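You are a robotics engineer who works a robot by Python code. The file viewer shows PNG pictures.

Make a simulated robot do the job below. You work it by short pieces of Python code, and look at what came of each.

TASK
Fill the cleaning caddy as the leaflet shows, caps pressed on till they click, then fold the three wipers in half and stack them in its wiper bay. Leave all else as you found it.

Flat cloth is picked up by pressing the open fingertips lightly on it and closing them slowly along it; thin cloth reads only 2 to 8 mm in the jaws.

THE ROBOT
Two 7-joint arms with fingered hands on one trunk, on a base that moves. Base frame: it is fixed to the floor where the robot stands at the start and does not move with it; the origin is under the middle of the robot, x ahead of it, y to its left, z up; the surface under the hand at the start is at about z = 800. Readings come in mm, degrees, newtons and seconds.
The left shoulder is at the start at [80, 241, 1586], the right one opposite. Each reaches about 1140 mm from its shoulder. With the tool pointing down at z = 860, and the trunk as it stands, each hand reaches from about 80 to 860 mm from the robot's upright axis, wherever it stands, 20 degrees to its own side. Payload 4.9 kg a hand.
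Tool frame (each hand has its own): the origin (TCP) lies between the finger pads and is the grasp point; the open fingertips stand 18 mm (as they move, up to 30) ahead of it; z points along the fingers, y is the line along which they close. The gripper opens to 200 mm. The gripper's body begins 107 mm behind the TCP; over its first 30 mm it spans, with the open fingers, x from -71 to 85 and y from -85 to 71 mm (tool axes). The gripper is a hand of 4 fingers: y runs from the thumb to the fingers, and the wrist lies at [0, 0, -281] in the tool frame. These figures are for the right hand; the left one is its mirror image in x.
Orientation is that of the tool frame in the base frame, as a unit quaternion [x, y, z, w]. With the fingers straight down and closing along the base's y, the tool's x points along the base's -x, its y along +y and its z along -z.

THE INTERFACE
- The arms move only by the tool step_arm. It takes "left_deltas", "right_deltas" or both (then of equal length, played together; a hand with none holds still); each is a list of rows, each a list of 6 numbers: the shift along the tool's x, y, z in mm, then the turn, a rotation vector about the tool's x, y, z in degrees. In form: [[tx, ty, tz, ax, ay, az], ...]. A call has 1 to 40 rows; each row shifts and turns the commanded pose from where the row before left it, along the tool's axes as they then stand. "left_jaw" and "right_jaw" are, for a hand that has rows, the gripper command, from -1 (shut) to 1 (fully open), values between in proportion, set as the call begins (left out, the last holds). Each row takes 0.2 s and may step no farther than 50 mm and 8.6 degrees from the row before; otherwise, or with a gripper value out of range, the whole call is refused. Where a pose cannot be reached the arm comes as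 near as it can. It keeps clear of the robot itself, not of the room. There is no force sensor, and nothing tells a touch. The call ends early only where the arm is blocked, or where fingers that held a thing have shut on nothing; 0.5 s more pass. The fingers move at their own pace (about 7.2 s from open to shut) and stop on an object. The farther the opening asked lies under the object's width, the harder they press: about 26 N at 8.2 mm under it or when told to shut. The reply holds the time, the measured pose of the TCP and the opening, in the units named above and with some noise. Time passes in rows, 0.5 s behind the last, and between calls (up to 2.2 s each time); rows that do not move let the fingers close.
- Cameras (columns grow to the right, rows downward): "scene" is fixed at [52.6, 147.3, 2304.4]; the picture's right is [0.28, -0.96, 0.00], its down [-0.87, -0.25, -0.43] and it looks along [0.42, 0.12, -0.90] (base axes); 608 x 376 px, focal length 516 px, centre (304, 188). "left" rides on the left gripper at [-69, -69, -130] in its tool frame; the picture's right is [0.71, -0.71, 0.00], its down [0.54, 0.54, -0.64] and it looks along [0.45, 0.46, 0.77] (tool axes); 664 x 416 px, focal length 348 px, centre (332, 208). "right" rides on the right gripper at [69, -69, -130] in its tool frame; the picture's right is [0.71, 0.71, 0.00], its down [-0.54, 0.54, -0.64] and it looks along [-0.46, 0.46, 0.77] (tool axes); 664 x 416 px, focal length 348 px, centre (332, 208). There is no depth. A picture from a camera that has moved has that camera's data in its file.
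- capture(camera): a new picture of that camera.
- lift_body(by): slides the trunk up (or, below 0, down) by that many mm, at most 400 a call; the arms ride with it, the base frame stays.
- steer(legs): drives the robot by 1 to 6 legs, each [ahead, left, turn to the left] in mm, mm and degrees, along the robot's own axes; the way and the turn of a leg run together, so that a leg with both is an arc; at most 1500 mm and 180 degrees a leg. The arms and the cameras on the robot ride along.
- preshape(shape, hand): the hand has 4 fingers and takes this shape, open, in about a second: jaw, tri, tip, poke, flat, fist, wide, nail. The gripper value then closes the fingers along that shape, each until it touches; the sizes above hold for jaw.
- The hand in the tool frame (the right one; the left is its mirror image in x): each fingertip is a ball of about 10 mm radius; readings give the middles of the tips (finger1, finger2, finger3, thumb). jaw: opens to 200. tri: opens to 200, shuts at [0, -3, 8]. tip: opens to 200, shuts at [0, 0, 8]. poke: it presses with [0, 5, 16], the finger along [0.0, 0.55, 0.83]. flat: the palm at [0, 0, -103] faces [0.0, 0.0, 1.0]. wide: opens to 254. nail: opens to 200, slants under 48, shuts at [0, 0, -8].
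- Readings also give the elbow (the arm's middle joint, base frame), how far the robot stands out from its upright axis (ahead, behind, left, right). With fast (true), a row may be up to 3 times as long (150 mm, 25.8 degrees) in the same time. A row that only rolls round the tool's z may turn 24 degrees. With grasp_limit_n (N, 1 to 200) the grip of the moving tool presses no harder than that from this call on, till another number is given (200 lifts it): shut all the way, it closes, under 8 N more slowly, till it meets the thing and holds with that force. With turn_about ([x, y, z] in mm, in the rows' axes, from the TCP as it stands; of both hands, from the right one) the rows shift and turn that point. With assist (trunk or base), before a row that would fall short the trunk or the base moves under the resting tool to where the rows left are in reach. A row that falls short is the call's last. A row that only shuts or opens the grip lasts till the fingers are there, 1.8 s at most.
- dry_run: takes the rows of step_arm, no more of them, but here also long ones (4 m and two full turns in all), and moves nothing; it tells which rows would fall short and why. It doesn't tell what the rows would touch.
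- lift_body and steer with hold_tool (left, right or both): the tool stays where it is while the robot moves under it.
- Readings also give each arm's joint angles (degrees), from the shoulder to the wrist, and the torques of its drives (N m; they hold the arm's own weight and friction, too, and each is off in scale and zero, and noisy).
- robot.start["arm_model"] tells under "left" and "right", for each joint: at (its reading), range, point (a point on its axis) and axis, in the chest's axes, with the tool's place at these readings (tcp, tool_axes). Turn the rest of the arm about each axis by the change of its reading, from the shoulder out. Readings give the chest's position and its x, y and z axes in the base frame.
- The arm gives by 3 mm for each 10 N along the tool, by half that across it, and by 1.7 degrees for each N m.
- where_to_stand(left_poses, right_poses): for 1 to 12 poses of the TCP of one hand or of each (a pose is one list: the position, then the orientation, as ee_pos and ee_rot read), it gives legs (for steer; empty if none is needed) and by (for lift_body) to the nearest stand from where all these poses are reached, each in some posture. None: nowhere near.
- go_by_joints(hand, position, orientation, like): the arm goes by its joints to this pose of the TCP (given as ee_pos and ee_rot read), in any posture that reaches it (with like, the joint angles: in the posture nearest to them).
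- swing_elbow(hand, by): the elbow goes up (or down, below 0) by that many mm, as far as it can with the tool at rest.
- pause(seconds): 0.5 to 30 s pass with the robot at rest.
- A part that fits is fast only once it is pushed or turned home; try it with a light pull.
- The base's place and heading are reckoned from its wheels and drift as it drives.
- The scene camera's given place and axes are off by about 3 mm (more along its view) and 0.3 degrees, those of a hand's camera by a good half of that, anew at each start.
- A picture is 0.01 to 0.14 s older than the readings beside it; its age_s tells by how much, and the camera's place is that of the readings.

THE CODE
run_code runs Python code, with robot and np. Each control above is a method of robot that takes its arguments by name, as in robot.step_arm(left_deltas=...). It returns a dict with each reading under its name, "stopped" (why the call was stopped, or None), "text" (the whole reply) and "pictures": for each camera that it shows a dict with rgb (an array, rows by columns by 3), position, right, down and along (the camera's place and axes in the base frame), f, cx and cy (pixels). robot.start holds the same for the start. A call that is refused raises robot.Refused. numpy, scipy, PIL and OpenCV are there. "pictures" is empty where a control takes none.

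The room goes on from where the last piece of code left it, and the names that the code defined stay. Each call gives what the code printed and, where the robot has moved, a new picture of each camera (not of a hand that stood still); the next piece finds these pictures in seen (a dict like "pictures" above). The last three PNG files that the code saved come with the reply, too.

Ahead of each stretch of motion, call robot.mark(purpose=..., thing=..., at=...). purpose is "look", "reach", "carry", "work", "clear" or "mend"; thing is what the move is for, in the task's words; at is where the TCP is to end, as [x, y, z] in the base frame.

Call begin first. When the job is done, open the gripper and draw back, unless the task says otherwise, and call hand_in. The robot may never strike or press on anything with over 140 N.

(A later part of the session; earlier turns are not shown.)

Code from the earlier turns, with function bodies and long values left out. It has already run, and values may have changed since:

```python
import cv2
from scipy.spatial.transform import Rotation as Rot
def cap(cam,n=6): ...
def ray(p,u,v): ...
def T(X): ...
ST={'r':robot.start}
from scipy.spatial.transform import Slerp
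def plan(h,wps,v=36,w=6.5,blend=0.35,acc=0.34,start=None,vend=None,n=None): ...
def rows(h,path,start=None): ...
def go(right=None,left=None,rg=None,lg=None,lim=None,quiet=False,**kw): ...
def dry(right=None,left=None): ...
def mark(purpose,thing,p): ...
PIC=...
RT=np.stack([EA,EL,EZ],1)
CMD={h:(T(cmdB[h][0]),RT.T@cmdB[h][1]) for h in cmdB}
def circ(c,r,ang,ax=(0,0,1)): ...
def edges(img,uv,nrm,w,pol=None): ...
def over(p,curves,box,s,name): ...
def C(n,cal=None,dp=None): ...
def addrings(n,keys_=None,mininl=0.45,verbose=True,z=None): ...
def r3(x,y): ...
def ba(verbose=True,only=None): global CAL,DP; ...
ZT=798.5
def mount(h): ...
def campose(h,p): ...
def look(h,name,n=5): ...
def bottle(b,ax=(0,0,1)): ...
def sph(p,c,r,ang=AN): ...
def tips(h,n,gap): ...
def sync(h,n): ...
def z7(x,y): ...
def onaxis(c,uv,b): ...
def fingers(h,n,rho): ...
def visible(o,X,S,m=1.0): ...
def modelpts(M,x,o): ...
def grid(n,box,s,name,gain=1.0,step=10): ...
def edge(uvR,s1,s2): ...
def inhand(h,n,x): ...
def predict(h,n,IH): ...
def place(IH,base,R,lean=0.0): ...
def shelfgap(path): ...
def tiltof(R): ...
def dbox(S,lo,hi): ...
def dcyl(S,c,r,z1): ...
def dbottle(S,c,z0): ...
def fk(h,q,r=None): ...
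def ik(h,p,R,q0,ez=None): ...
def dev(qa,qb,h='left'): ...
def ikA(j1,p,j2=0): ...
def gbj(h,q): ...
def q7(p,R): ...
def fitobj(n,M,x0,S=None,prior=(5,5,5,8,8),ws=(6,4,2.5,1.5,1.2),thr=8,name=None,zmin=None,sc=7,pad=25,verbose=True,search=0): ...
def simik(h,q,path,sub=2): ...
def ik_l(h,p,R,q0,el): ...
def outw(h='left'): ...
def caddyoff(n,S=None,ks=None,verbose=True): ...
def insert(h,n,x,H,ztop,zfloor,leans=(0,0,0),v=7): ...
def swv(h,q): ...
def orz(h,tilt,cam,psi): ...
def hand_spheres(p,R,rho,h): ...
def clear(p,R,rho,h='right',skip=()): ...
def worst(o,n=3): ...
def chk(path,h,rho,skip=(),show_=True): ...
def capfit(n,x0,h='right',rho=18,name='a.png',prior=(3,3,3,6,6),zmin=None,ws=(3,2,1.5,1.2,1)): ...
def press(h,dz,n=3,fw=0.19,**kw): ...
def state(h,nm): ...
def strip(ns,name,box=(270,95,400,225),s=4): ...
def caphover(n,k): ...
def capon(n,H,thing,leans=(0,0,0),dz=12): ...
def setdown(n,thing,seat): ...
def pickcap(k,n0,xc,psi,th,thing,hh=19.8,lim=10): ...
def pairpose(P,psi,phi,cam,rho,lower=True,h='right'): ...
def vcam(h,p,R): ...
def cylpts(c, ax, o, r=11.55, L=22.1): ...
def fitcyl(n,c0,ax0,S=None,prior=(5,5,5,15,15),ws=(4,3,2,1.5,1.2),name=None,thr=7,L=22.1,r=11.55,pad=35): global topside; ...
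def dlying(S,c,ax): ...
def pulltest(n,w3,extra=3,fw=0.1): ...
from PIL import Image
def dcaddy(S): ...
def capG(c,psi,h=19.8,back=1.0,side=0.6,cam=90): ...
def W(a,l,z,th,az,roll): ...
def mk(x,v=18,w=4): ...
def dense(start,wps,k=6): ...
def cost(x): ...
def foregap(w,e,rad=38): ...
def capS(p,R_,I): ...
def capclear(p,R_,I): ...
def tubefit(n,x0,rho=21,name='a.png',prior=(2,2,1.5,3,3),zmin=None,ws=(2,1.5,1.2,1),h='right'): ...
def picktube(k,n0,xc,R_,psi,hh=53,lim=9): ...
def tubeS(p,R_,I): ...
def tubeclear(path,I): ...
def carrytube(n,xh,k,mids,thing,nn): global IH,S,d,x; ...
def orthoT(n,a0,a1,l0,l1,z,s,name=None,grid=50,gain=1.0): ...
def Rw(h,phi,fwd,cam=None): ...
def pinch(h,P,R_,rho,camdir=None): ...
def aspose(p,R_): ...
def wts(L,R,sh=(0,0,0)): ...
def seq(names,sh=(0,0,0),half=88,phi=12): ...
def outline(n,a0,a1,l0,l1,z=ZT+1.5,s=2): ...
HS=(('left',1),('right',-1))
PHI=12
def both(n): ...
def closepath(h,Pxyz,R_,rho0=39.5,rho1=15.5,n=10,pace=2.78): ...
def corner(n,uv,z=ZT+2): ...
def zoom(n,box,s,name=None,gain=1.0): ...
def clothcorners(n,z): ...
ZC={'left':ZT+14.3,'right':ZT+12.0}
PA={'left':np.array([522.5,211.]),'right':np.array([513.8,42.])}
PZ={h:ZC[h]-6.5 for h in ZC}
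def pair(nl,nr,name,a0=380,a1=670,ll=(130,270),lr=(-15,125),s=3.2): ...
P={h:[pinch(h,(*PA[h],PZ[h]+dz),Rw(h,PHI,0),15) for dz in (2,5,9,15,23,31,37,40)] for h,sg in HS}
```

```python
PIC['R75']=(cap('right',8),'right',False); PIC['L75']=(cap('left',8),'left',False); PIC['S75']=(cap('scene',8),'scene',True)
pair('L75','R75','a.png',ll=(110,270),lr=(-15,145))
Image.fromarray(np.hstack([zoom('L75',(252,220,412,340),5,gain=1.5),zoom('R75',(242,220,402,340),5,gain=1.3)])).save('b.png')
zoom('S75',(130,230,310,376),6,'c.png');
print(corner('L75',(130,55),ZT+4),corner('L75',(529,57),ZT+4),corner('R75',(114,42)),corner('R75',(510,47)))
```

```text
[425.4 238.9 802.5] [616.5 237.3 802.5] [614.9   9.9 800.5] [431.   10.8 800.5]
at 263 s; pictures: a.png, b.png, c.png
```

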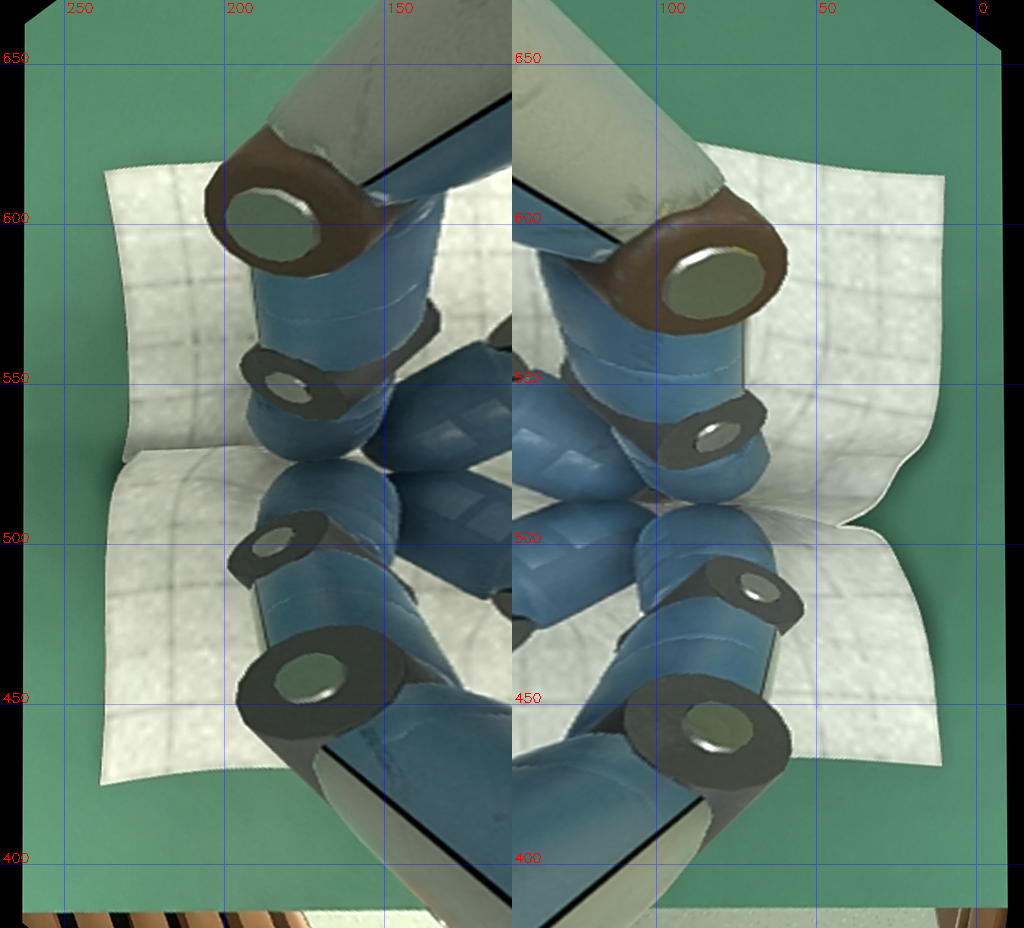

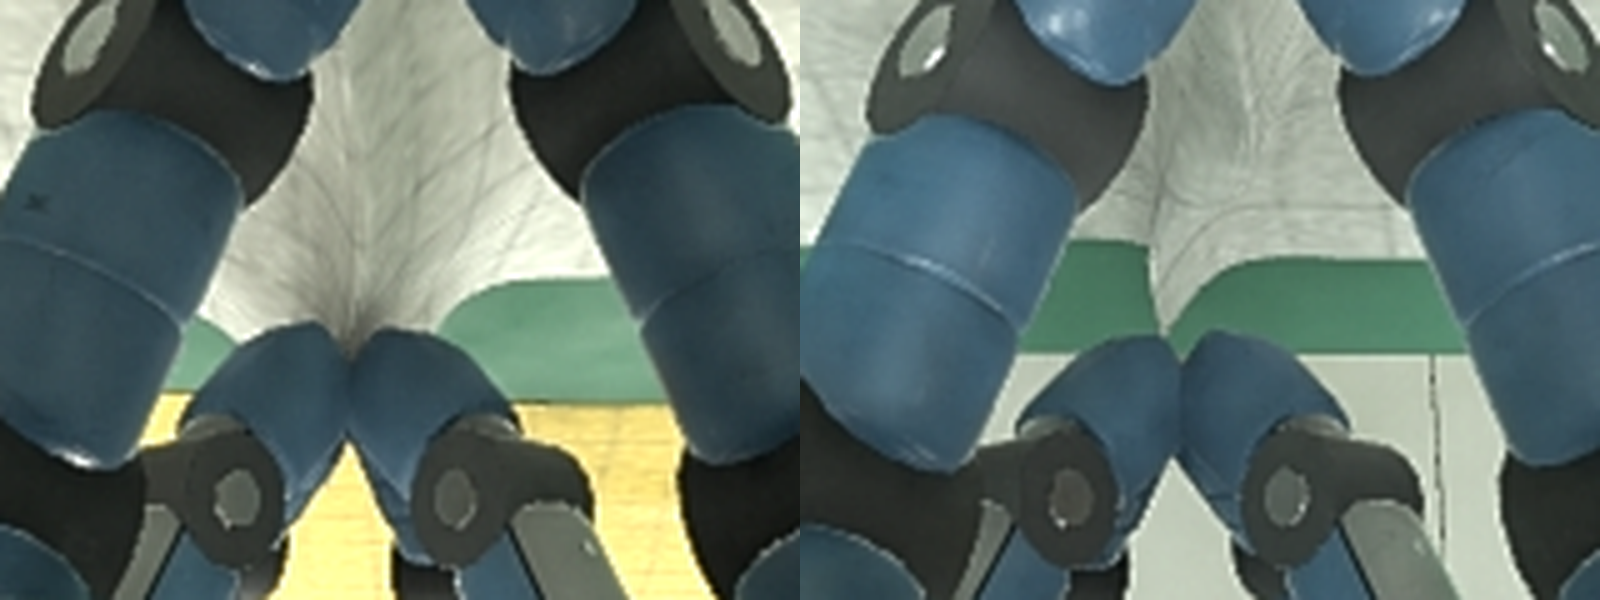

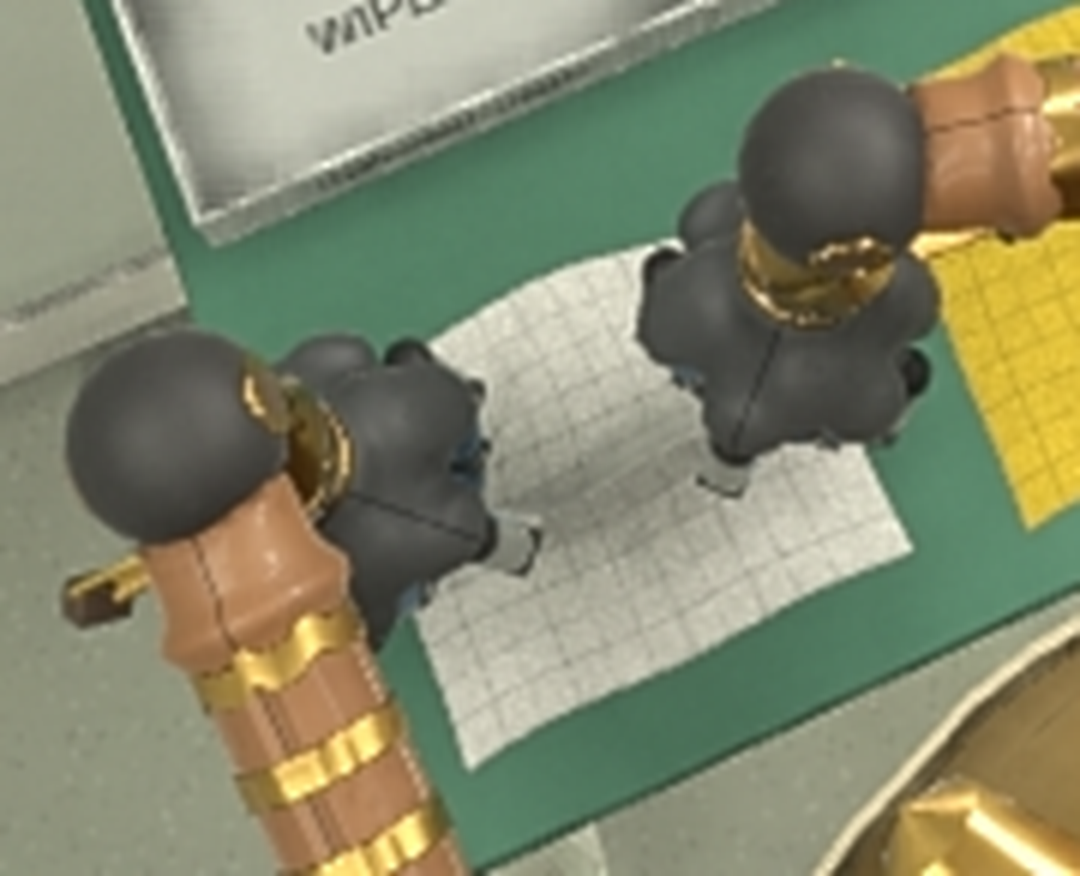

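```python
def enh(n,box,s,name):
    im=C(n)['rgb'][box[1]:box[3],box[0]:box[2]].astype(np.float32); g=im.mean(2); g=cv2.resize(g,None,fx=s,fy=s,interpolation=cv2.INTER_CUBIC)
    hp=cv2.GaussianBlur(g,(0,0),s*0.6)/np.maximum(cv2.GaussianBlur(g,(0,0),s*5),1); o=np.clip(150+(hp-1)*900,0,255).astype(np.uint8); Image.fromarray(o).save(name)
PIC['R75']=(cap('right',16),'right',False); PIC['L75']=(cap('left',16),'left',False)
enh('R75',(100,30,530,160),3,'a.png'); enh('L75',(115,40,545,160),3,'b.png'); enh('R69',(40,30,640,130),2,'c.png')
```

```text
at 263 s; pictures: a.png, b.png, c.png
```

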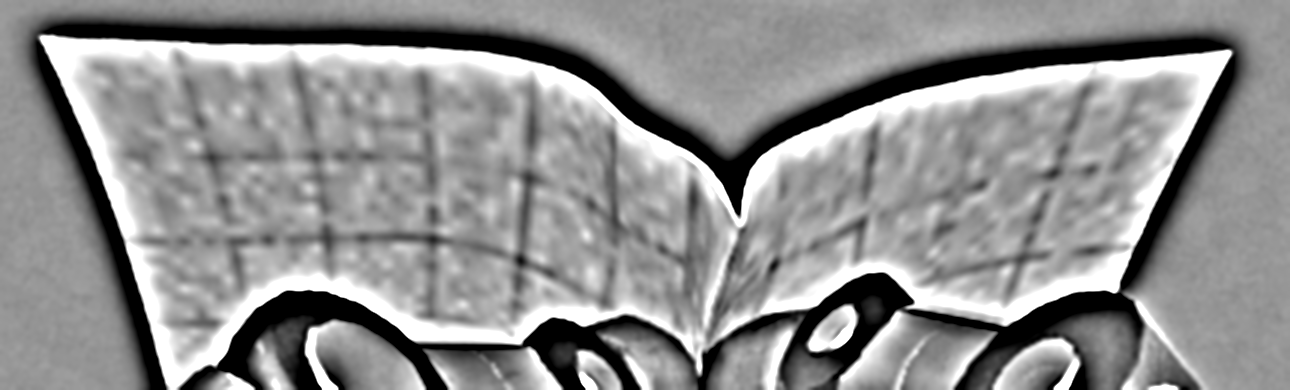

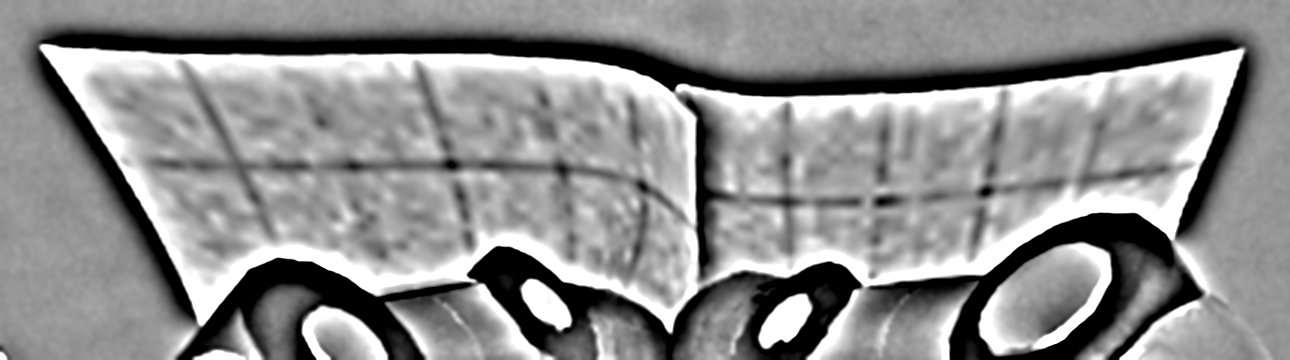

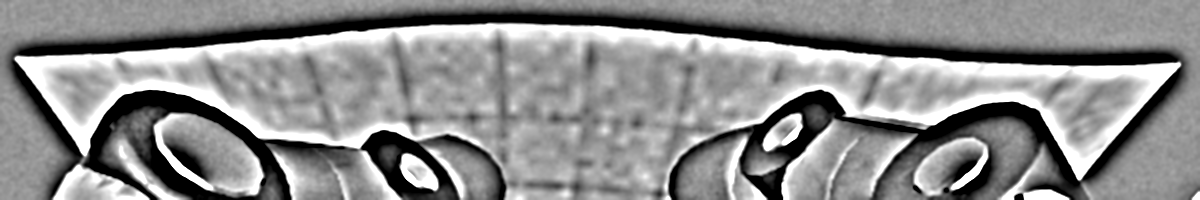

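```python
def rayT(n,u,v):
    o,d=ray(C(n),u,v); return T(o),RT.T@d
print('column on the flat',corner('L75',(115+452/3,40+164/3),ZT+4),corner('L75',(115+880/3,40+201/3),ZT+4))
o,d=rayT('L75',346.7,115); print('cam',o.round(0))
for l_ in (218,215,212): print((o+d*(l_-o[1])/d[1]).round(1))
o,d=rayT('L75',346.7,79)
for l_ in (238,234,231): print('edge',(o+d*(l_-o[1])/d[1]).round(1))
o,d=rayT('R75',315,287); print('cam',o.round(0))
for l_ in (120,150,180,200,215,235): print((o+d*(l_-o[1])/d[1]).round(1))
```

```text
column on the flat [486.8 217.  802.5] [563.3 209.  802.5]
cam [521. 325. 963.]
[528.9 218.  821.2]
[529.1 215.  817.2]
[529.3 212.  813.2]
edge [528.2 238.  822. ]
edge [528.5 234.  815.5]
edge [528.8 231.  810.7]
cam [514. -71. 960.]
[523.1 120.  870.7]
[524.6 150.  856.8]
[526.  180.  842.9]
[526.9 200.  833.6]
[527.7 215.  826.7]
[528.6 235.  817.4]
at 263 s; pictures: none, as the robot has not moved
```

```python
sync('left','L75'); sync('right','R75'); R_=Rw('left',PHI,0)
PA['left']=np.array([523.0,209.]); RH=51.
mark('mend','white wiper',pinch('left',(*PA['left'],ZC['left']-5),R_,RH)[0])
p0=CMD['left'][0]; p1=pinch('left',(*PA['left'],ZC['left']-5),R_,RH)[0]
N=14; P=[]
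for i in range(N):
    t=(i+1)/N; s=t*t*(3-2*t); tz=np.clip((t-0.15)/0.85,0,1); sz=tz*tz*(3-2*tz); s=np.clip(t/0.75,0,1); s=s*s*(3-2*s)
    P.append((np.array([*(p0[:2]+(p1[:2]-p0[:2])*s),p0[2]+(p1[2]-p0[2])*sz]),R_))
go(left=P,lg=2*RH-20,lim=200,quiet=True) if False else None
r=robot.dry_run(left_deltas=rows('left',P)); print(r['text'][:200])
go(left=P,lg=2*RH-20,quiet=True); state('left','L76'); print(ST['r']['left_fingertips'],ST['r']['right_finger_gap']); look('right','R76')
pair('L76','R76','a.png',ll=(110,270),lr=(-15,145))
```

```text
every row is in reach
left fingertips at the last pose, as now bent (base frame): [[280.0, 471.0, 813.0], [290.0, 457.0, 817.0], [303.0, 469.0, 818.0], [292.0, 485.0, 813.0]]
L76 tcp [523.  175.7 827.3] give [-0.   0.3  4.2] rot [ 0.6 -0.1 -0.1] gap 82.7 tq [0.11, 9.61, 1.39, 8.81] stop None
[[-51.4, 0.9, 8.1], [-0.1, 49.7, 8.0], [50.2, -0.5, 8.2], [-0.1, -50.0, 7.6]] 8.8
R76 cam-derived err [-0.3  0.2  0.1] [ 0.    0.02 -0.  ]
at 266 s; pictures: scene, left, a.png
```

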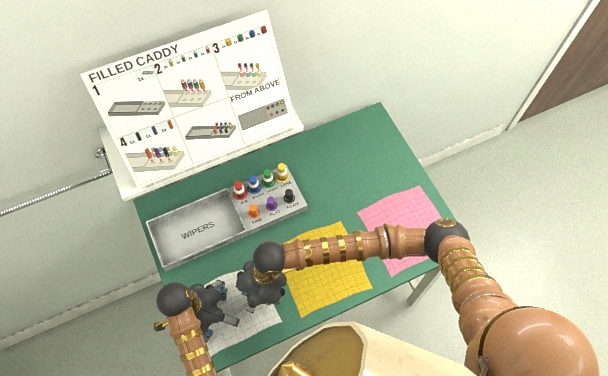

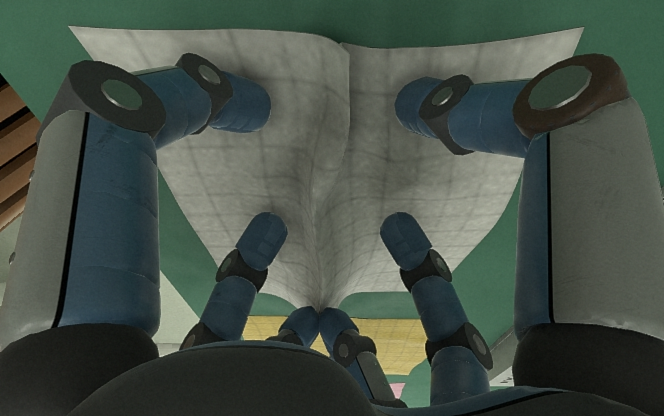

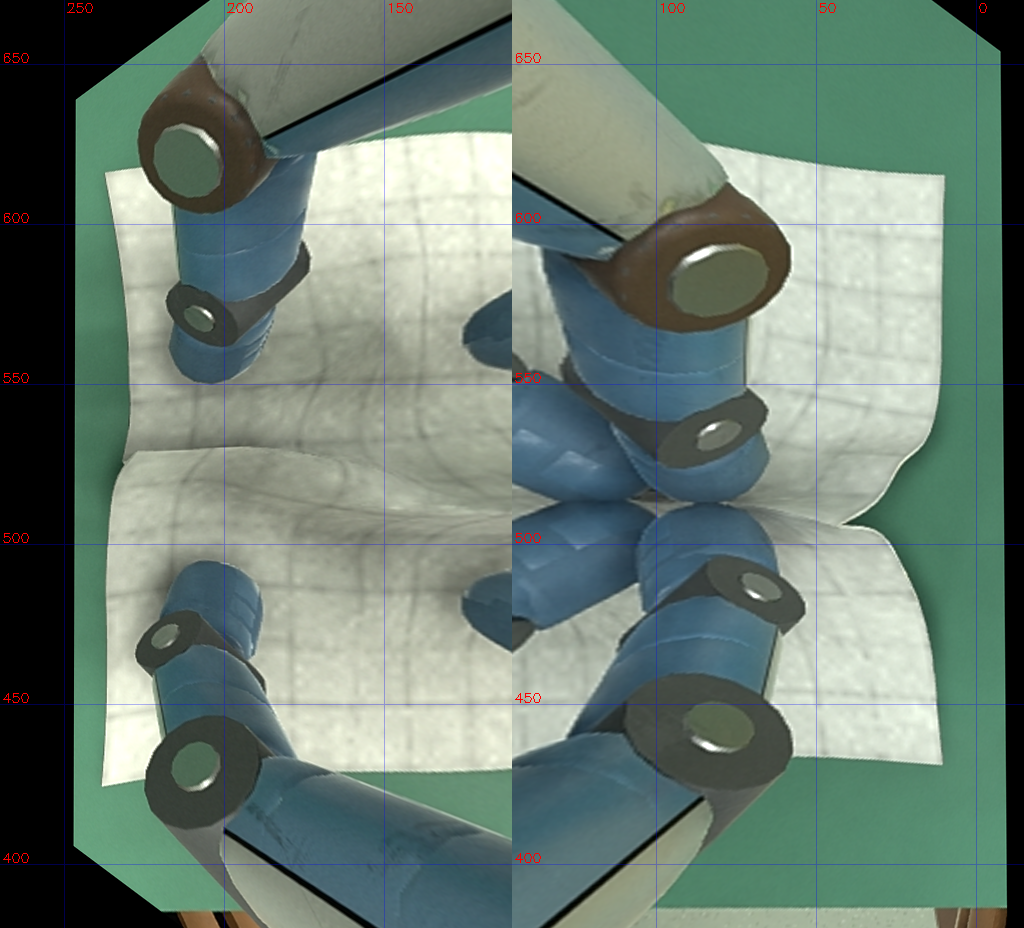

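```python
def closepath2(h,PAh,z0,R_,rho0,rho1=15.,extra=1.5,pace=2.78):
    n=int(np.ceil((rho0-rho1)/pace)); return [pinch(h,(*PAh,z0-extra*min(1,(i+1)/5)),R_,max(rho1,rho0-pace*(i+1))) for i in range(n)]
P=closepath2('left',PA['left'],ZC['left']-5,R_,RH)
mark('work','white wiper',P[-1][0]); go(left=P,lg=10,lim=200,quiet=True); state('left','L77'); print(ST['r']['left_fingertips'],ST['r']['right_finger_gap']); look('right','R77')
pair('L77','R77','a.png',ll=(110,270),lr=(-15,145))
Image.fromarray(np.hstack([zoom('L77',(252,60,412,250),4,gain=1.6),zoom('R77',(242,170,402,360),4,gain=1.3)])).save('b.png')
```

```text
L77 tcp [523.6 197.5 819.9] give [ 0.6 -2.8  3.6] rot [-0.3 -0.3 -0.3] gap 15.5 tq [3.91, 9.59, 4.58, 10.05] stop None
[[-12.7, 3.5, 5.6], [-1.6, 12.5, 5.7], [11.0, -0.2, 6.9], [0.1, -12.5, 5.3]] 9.8
R77 cam-derived err [-0.2 -0.4  0.3] [ 0.03  0.01 -0.01]
at 269 s; pictures: scene, left, a.png, b.png
```

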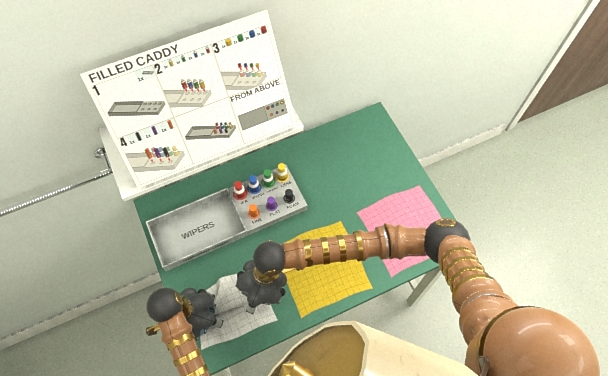

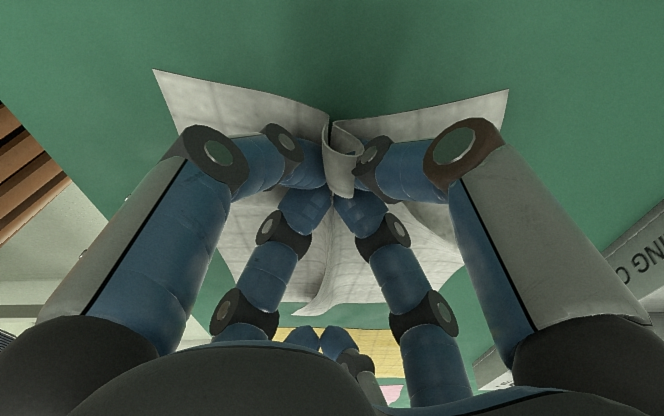

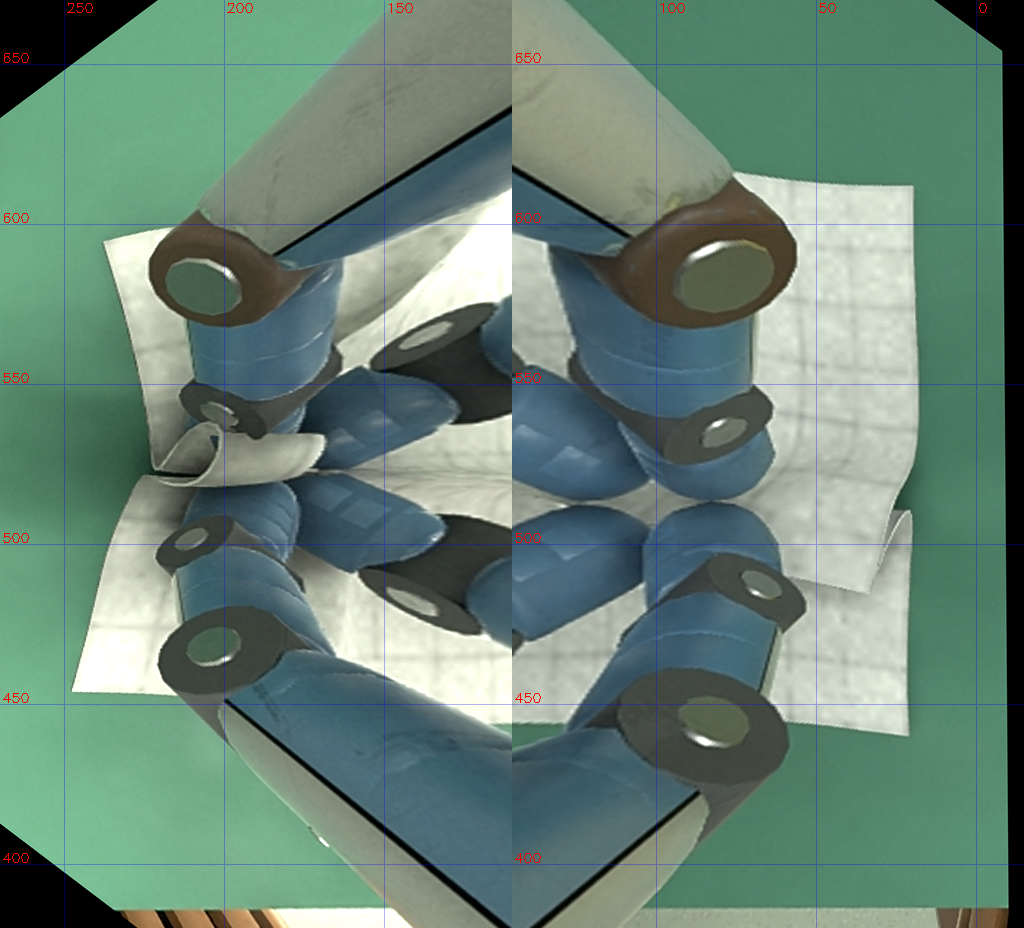

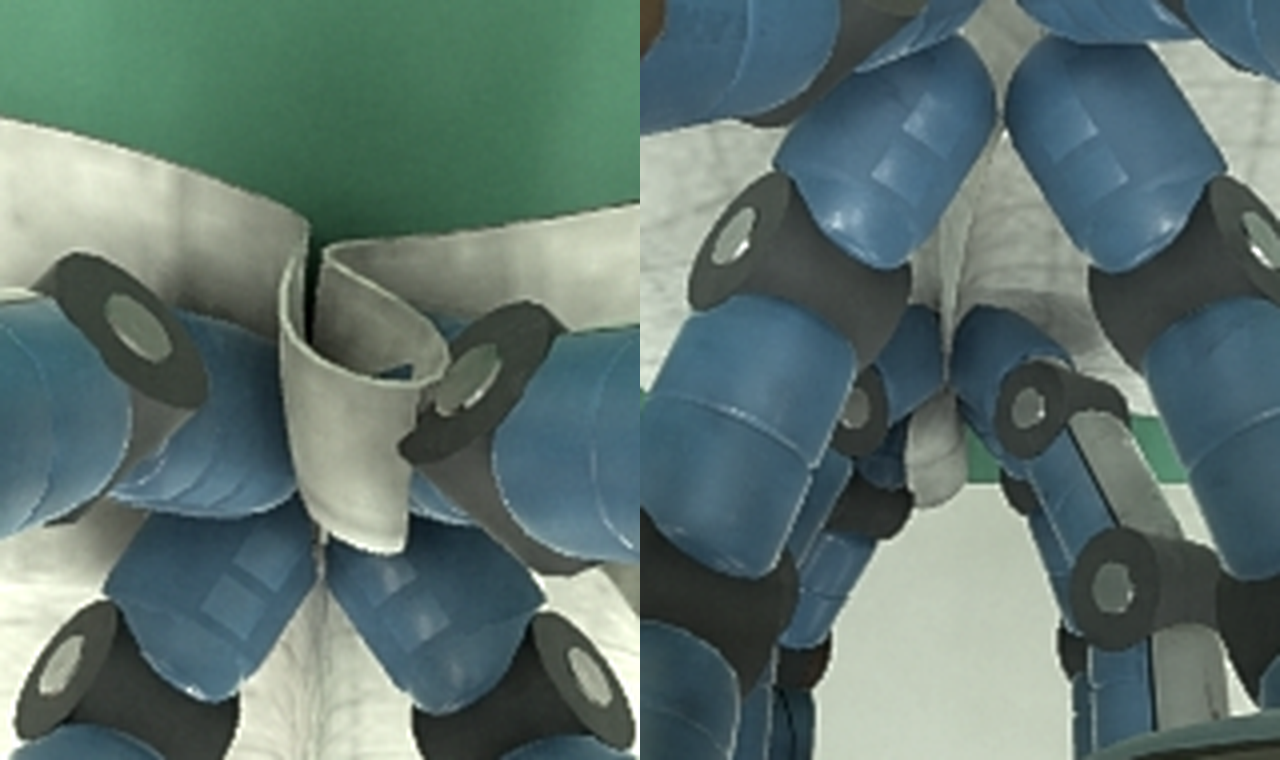

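```python
sync('right','R77'); R_=Rw('right',PHI,-6); RH=61.
PA['right']=np.array([511.5,46.])
def zfor(rho,press): return ZC['right']-press+rho*0.707*np.sin(np.radians(6))
p1=pinch('right',(*PA['right'],zfor(RH,4)),R_,RH)[0]; p0,R0c=CMD['right']
mark('mend','white wiper',p1)
N=17; P=[]; sl=Slerp([0,1],Rot.from_matrix(np.array([R0c,R_])))
for i in range(N):
    t=(i+1)/N; tz=np.clip((t-0.45)/0.55,0,1); sz=tz*tz*(3-2*tz); s=np.clip(t/0.85,0,1); s=s*s*(3-2*s)
    P.append((np.array([*(p0[:2]+(p1[:2]-p0[:2])*s),p0[2]+(p1[2]-p0[2])*sz]),sl(s).as_matrix()))
SL=hand_spheres(*campose('left',PIC['L77'][0]),14,'left')
def handgap(S1,S2): return (np.linalg.norm(S1[:,None,:3]-S2[None,:,:3],axis=2)-S1[:,None,3]-S2[None,:,3]).min()
hg=handgap(hand_spheres(p1,R_,RH,'right'),SL); print('hand gap',hg)
r=robot.dry_run(right_deltas=rows('right',P)); print(r['text'][:200])
if hg>8:
    go(right=P,rg=2*RH-20,lim=200,quiet=True); state('right','R78'); print(ST['r']['right_fingertips'],ST['r']['left_finger_gap']); look('left','L78')
    pair('L78','R78','a.png',ll=(110,270),lr=(-15,175))
```

```text
hand gap 6.512595835205232
every row is in reach
right fingertips at the last pose, as now bent (base frame): [[336.0, 381.0, 819.0], [323.0, 397.0, 823.0], [339.0, 409.0, 821.0], [352.0, 394.0, 817.0]]
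at 269 s; pictures: scene
```

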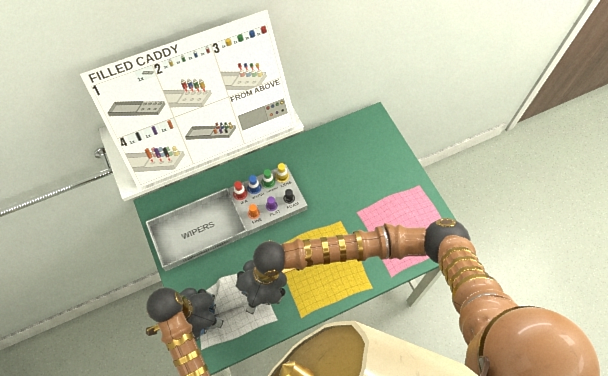

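```python
R_=Rw('right',16,-6); PA['right']=np.array([511.5,45.])
p1=pinch('right',(*PA['right'],zfor(RH,4)),R_,RH)[0]
P=[]; sl=Slerp([0,1],Rot.from_matrix(np.array([R0c,R_])))
for i in range(N):
    t=(i+1)/N; tz=np.clip((t-0.45)/0.55,0,1); sz=tz*tz*(3-2*tz); s=np.clip(t/0.85,0,1); s=s*s*(3-2*s)
    P.append((np.array([*(p0[:2]+(p1[:2]-p0[:2])*s),p0[2]+(p1[2]-p0[2])*sz]),sl(s).as_matrix()))
hg=handgap(hand_spheres(p1,R_,RH,'right'),SL); print('hand gap',hg)
if hg>8:
    go(right=P,rg=2*RH-20,lim=200,quiet=True); state('right','R78'); print(ST['r']['right_fingertips'],ST['r']['left_finger_gap']); look('left','L78')
    pair('L78','R78','a.png',ll=(110,270),lr=(-15,175))
```

```text
hand gap 11.12916496450422
R78 tcp [515.2  84.2 833.4] give [ 1.6 -0.1  2.9] rot [-0.4 -0.7 -0.1] gap 101.9 tq [-0.39, 17.89, 9.26, 7.1] stop None
[[60.6, -0.4, 7.8], [0.8, 61.7, 7.6], [-61.0, 0.1, 8.5], [-0.5, -58.9, 8.4]] 15.0
L78 cam-derived err [ 0.7 -2.3  3.8] [-0.23 -0.37 -0.25]
at 273 s; pictures: scene, right, a.png
```

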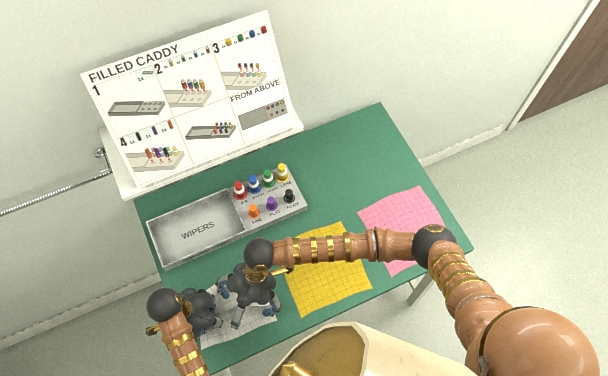

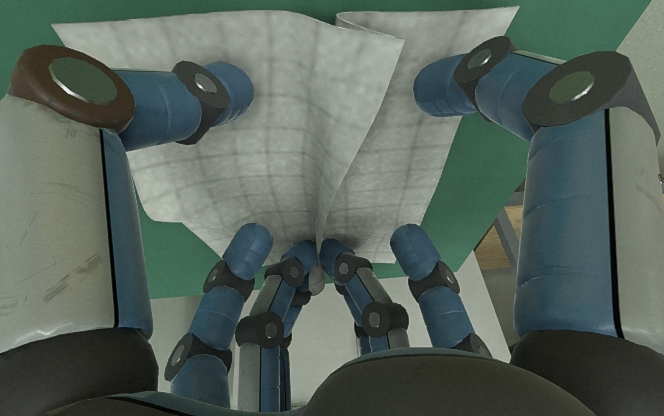

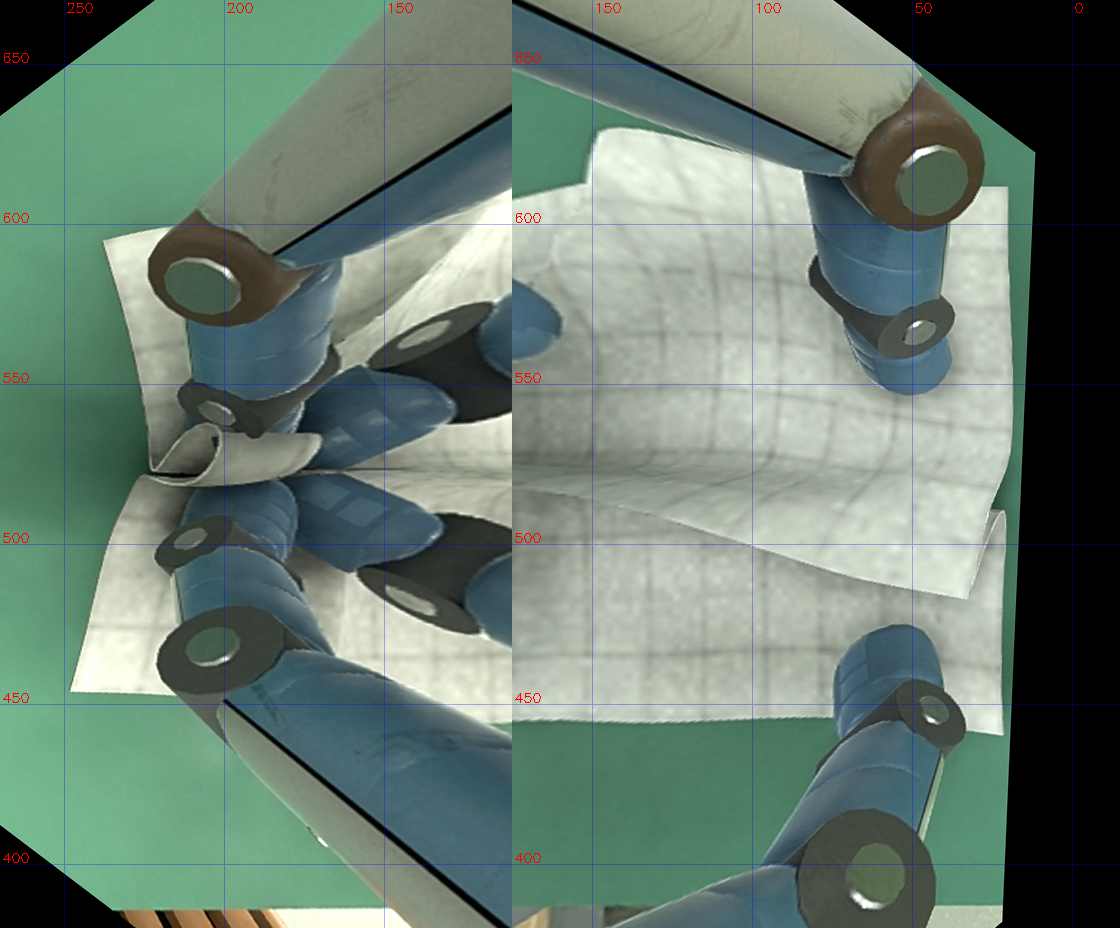

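```python
n_=int(np.ceil((RH-15)/2.78)); P=[]
for i in range(n_):
    rho=max(15,RH-2.78*(i+1)); P.append(pinch('right',(*PA['right'],zfor(rho,4+2.2*min(1,(i+1)/4))),R_,rho))
mark('work','white wiper',P[-1][0]); go(right=P,rg=10,lim=200,quiet=True); state('right','R79'); print(ST['r']['right_fingertips'],ST['r']['left_finger_gap']); look('left','L79')
pair('L79','R79','a.png',ll=(110,270),lr=(-15,145))
Image.fromarray(np.hstack([zoom('L79',(252,170,412,360),4,gain=1.6),zoom('R79',(252,60,412,250),4,gain=1.3)])).save('b.png')
```

```text
R79 tcp [513.   56.2 819. ] give [0.4 3.2 3. ] rot [ 0.4 -0.3  0. ] gap 9.9 tq [2.99, 19.33, 8.28, 4.38] stop None
[[11.8, 3.8, 7.6], [-1.2, 14.7, 7.8], [-14.2, 0.4, 7.0], [0.4, -9.8, 5.9]] 14.3
L79 cam-derived err [ 0.8 -2.1  3.9] [-0.22 -0.39 -0.26]
at 277 s; pictures: scene, right, a.png, b.png
```

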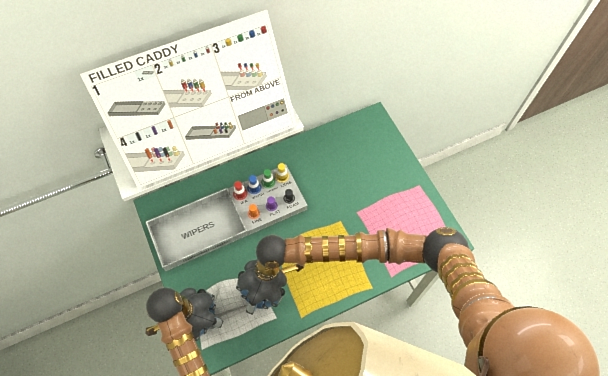

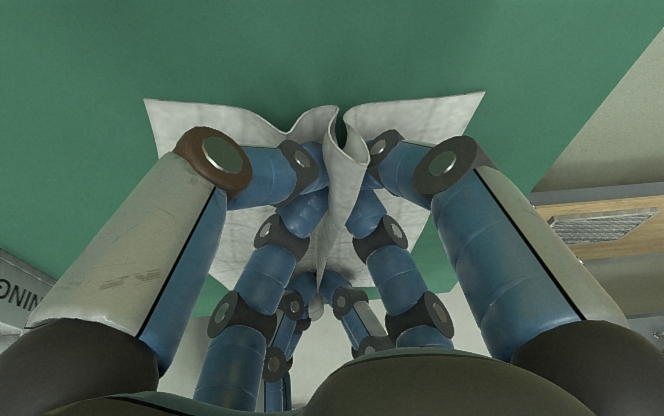

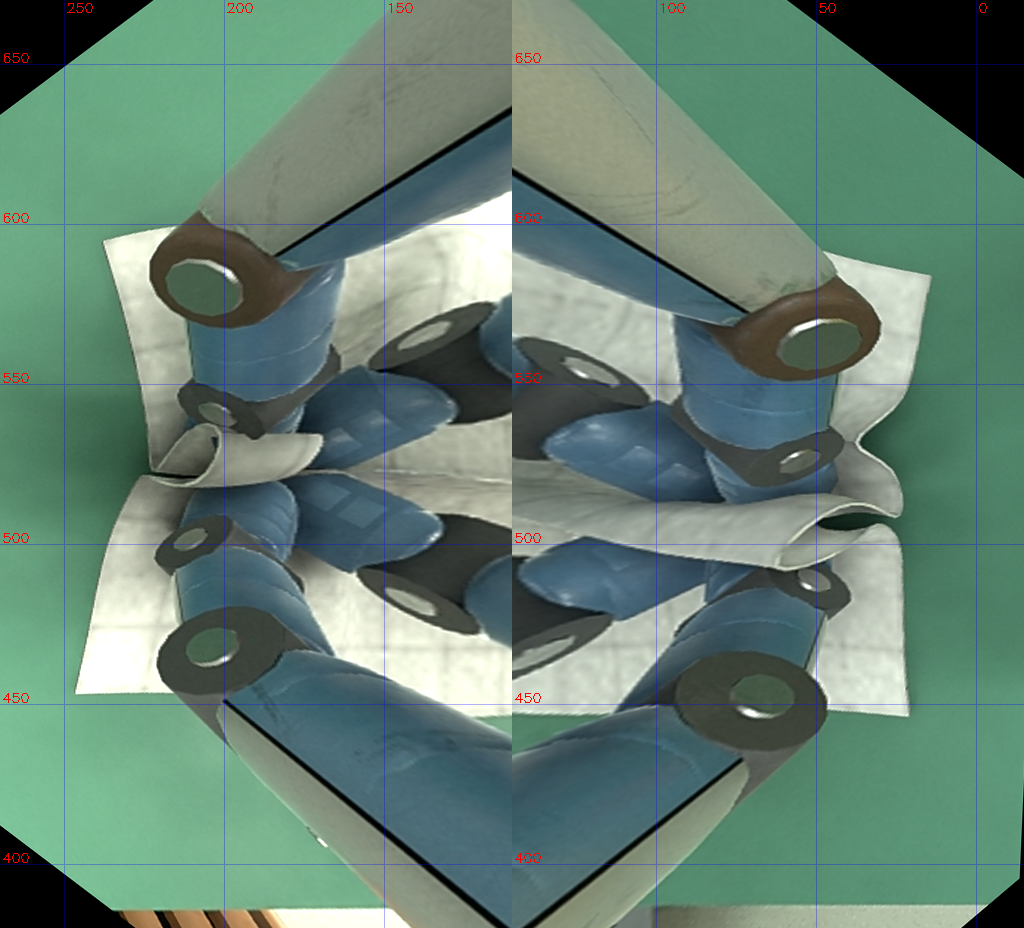

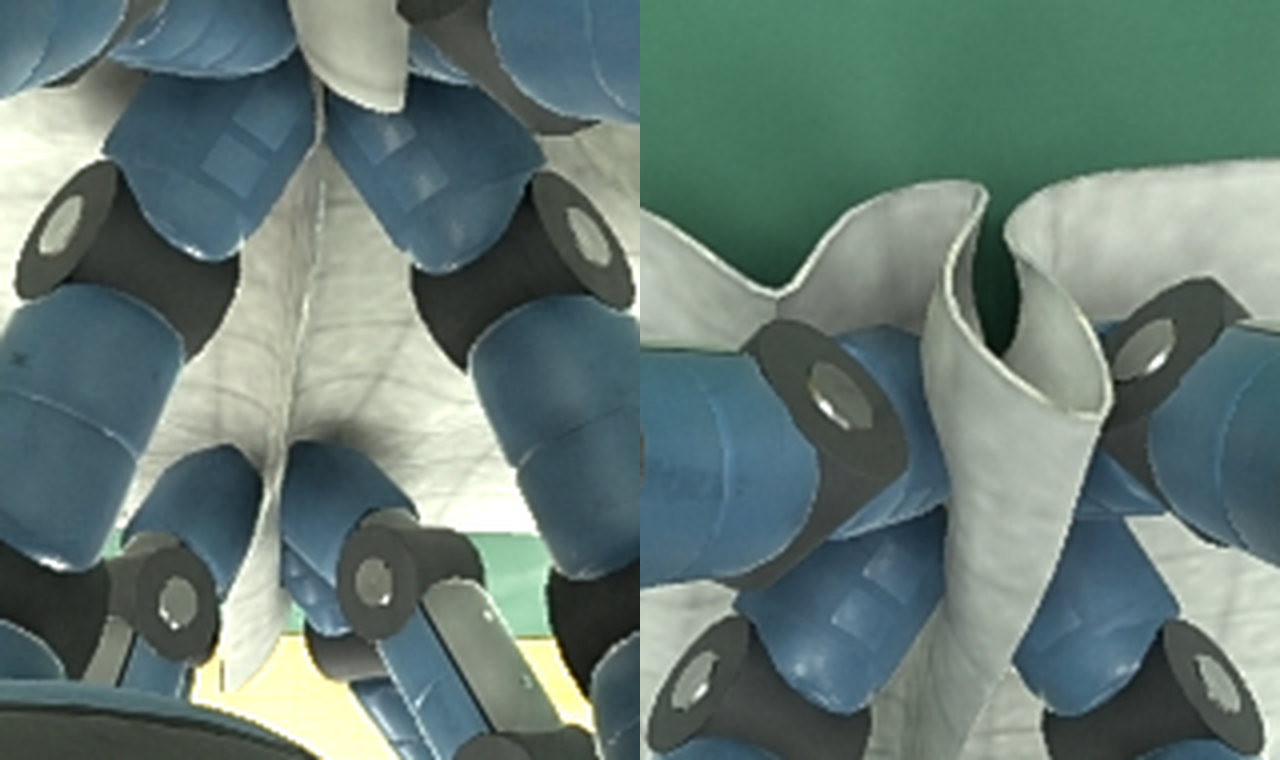

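```python
mark('mend','white wiper',CMD['right'][0]); RH2=35.
P=[pinch('right',(*PA['right'],zfor(min(RH2,15+2.78*i),pr_)),R_,min(RH2,15+2.78*i)) for i,pr_ in enumerate((-1,-6,-7,-7,-7,-7,-7,-5,0,4.5,5.5))]
go(right=P,rg=2*RH2-20,quiet=True); state('right','R80')
P=[]
for i in range(8):
    rho=max(15,RH2-2.78*(i+1)); P.append(pinch('right',(*PA['right'],zfor(rho,5.5+1.5*min(1,(i+1)/3))),R_,rho))
go(right=P,rg=10,quiet=True); state('right','R81'); print(ST['r']['right_fingertips'],ST['r']['left_finger_gap'])
Image.fromarray(np.hstack([orthoT(n,400,650,-15,125,ZT+2,3.4,gain=1.25) for n in ('R79','R80','R81')])).save('a.png')
```

```text
R80 tcp [514.6  66.  825.8] give [ 1.6 -0.5  3.8] rot [-0.2 -0.5 -0.1] gap 50.7 tq [-1.5, 16.09, 8.4, 6.87] stop None
R81 tcp [512.8  56.9 818.8] give [0.2 3.9 3.6] rot [ 0.4 -0.3  0.1] gap 12.0 tq [3.79, 19.08, 8.05, 4.01] stop None
[[13.2, 2.9, 5.9], [1.7, 13.7, 7.4], [-11.9, 0.1, 7.2], [0.6, -10.8, 4.8]] 14.3
at 281 s; pictures: scene, a.png
```

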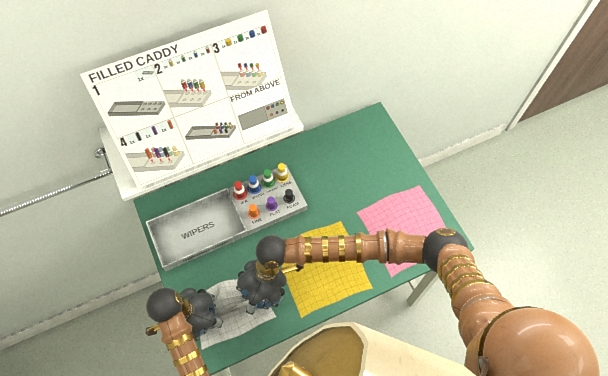

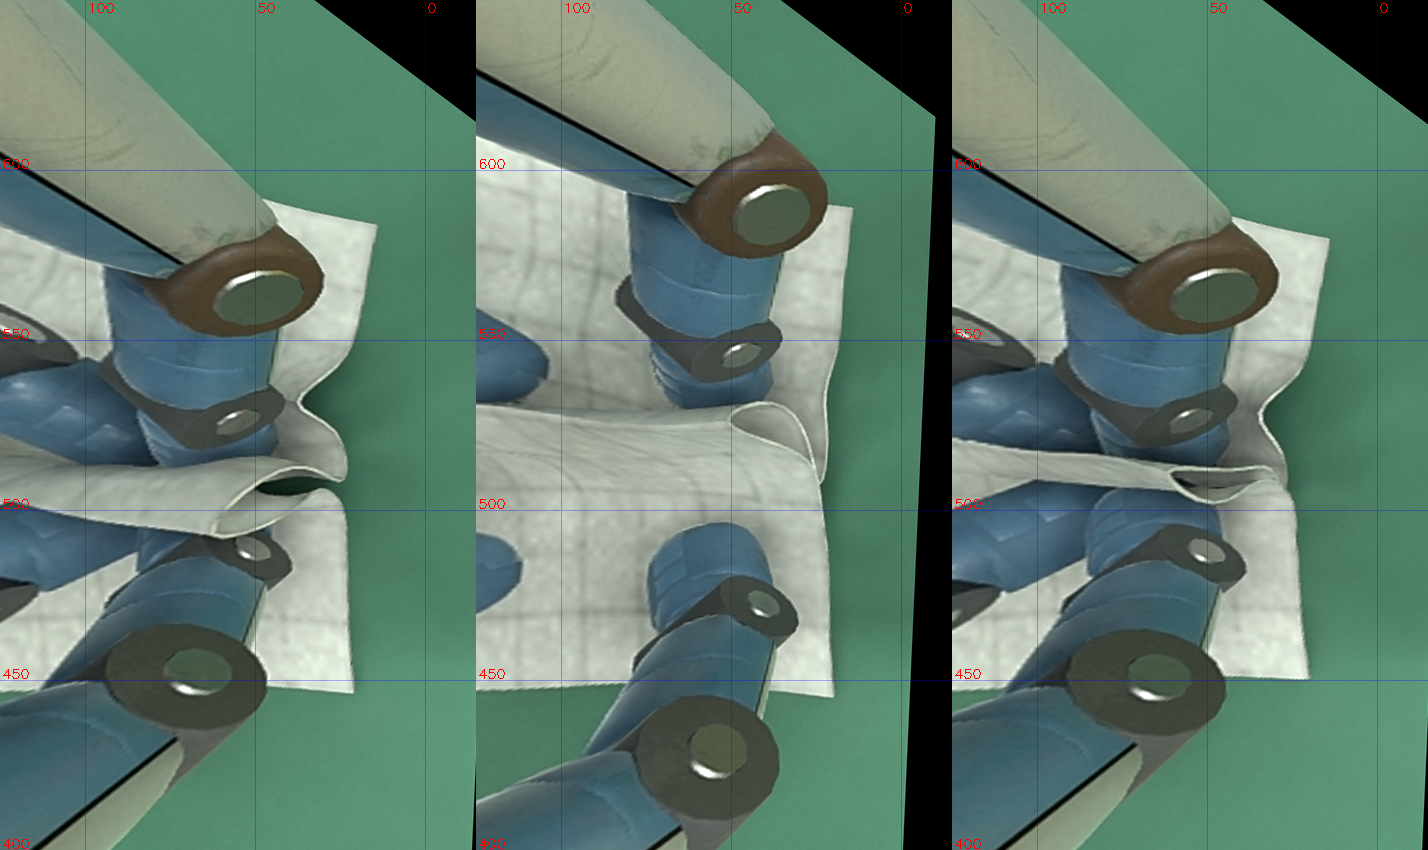

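```python
BAYL=134.4
def Pp(h,a,l,z,fwd,phi=12,rho=15): return pinch(h,(a,l,z),Rw(h,phi,fwd),rho)
def lift_wps(h,sg,A0,L0,zc):
    return [Pp(h,A0,L0,zc+4,0 if h=='left' else -4,12 if h=='left' else 15)+(5,),Pp(h,A0+2,L0+sg*1,zc+35,2,13)+(12,),Pp(h,545,BAYL-5+sg*83,888,9)+(18,),Pp(h,620,BAYL+sg*84,905,14)+(24,)]
WP={h:lift_wps(h,sg,PA[h][0],PA[h][1],ZC[h]) for h,sg in HS}
def plan2(WP,v=24,w=5):
    n=max(len(plan(h,WP[h],v=v,w=w)) for h in WP); return {h:plan(h,WP[h],v=v,w=w,n=n) for h in WP}
P=plan2(WP)
ext={h:plan(h,[Pp(h,715,BAYL+sg*85,884,17),Pp(h,785,BAYL+sg*85,858,18),Pp(h,812,BAYL+sg*85,843,18),Pp(h,812,BAYL+sg*85,829,18)],start=P[h][-1],v=18) for h,sg in HS}
for h,sg in HS:
    print(h); chk(P[h][3:]+ext[h],h,15)
    print(worst(clear(*Pp(h,812,BAYL+sg*85,829,18,rho=32),32,h),4), worst(clear(*Pp(h,825,BAYL+sg*85,880,20,rho=32),32,h),4))
    sim=simik(h,ST['r'][h+'_joint angles'],P[h]+ext[h]); Q=np.array([s_[0] for s_ in sim]); print(Q.min(0).round(0),Q.max(0).round(0),min(foregap(p-281*R_[:,2],e) for (p,R_),(q,e) in zip(P[h]+ext[h],sim)))
_=dry(right=P['right']+ext['right'],left=P['left']+ext['left'])
```

```text
left
24 rows; least clearances [('caddy', 4.5, 23), ('table', 15.9, 0), ('shelf', 37.0, 21), ('wall', 144.1, 22), ('hR', 181.8, 23), ('tO', 194.5, 23)]
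[('caddy', 6.2), ('table', 13.5), ('shelf', 41.0), ('wall', 138.1)] [('shelf', 16.0), ('caddy', 39.3), ('table', 63.8), ('wall', 127.3)]
[  -9.   -1.   11.   73.    9. -109. -143.] [  -5.   25.   12.  117.   14.  -82. -133.] 40.0
right
24 rows; least clearances [('caddy', 4.5, 23), ('hR', 9.4, 23), ('table', 15.9, 0), ('tO', 20.2, 23), ('shelf', 37.0, 21), ('tP', 54.8, 23)]
[('caddy', 6.2), ('table', 13.5), ('hR', 15.1), ('tO', 28.4)] [('shelf', 16.0), ('hR', 37.4), ('caddy', 39.3), ('tO', 39.8)]
[  13.   44. -103.   62.   42.  -80.  -82.] [ 36.  56. -87. 108.  55. -56. -59.] 39.7
every row is in reach
left fingertips at the last pose, as now bent (base frame): [[477.0, 679.0, 828.0], [486.0, 668.0, 830.0], [501.0, 678.0, 837.0], [490.0, 692.0, 834.0]]
right fingertips at the last pose, as now bent (base frame): [[582.0, 553.0, 829.0], [572.0, 565.0, 832.0], [587.0, 576.0, 838.0], [596.0, 564.0, 836.0]]
at 281 s; pictures: scene
```

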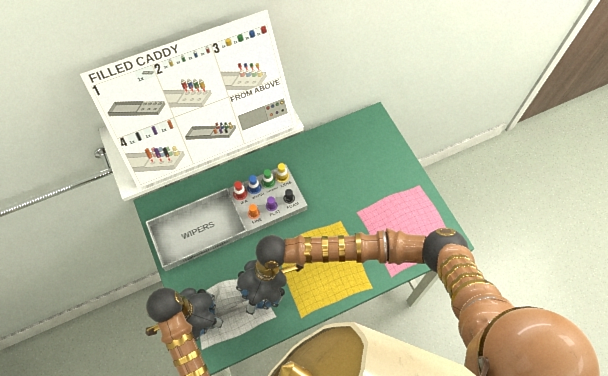

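```python
mark('carry','white wiper',Pp('right',812,BAYL-84,829,18)[0])
go(right=P['right'],left=P['left'],rg=5,lg=5,quiet=True); both('82')
PIC['S82']=(cap('scene',6),'scene',True); zoom('S82',(130,190,310,350),6,'c.png');
```

```text
L82 tcp [617.6 206.6 914.9] give [-0.  -3.1  0.2] rot [-0.3  0.2 -0.2] gap 14.3 tq [4.82, 15.49, 5.02, 13.22] stop None
    tips [[-11.1, 3.0, 5.0], [-1.6, 11.5, 7.1], [11.7, 0.3, 5.9], [0.0, -11.5, 4.6]]
R82 tcp [617.7  62.8 915. ] give [0.1 3.7 0.3] rot [ 0.3 -0.2  0.2] gap 10.5 tq [4.53, 24.71, 13.77, 5.05] stop None
    tips [[11.8, 4.1, 6.1], [0.9, 12.6, 6.8], [-10.8, -0.6, 6.5], [-0.1, -11.4, 6.0]]
at 285 s; pictures: scene, right, left, c.png
```

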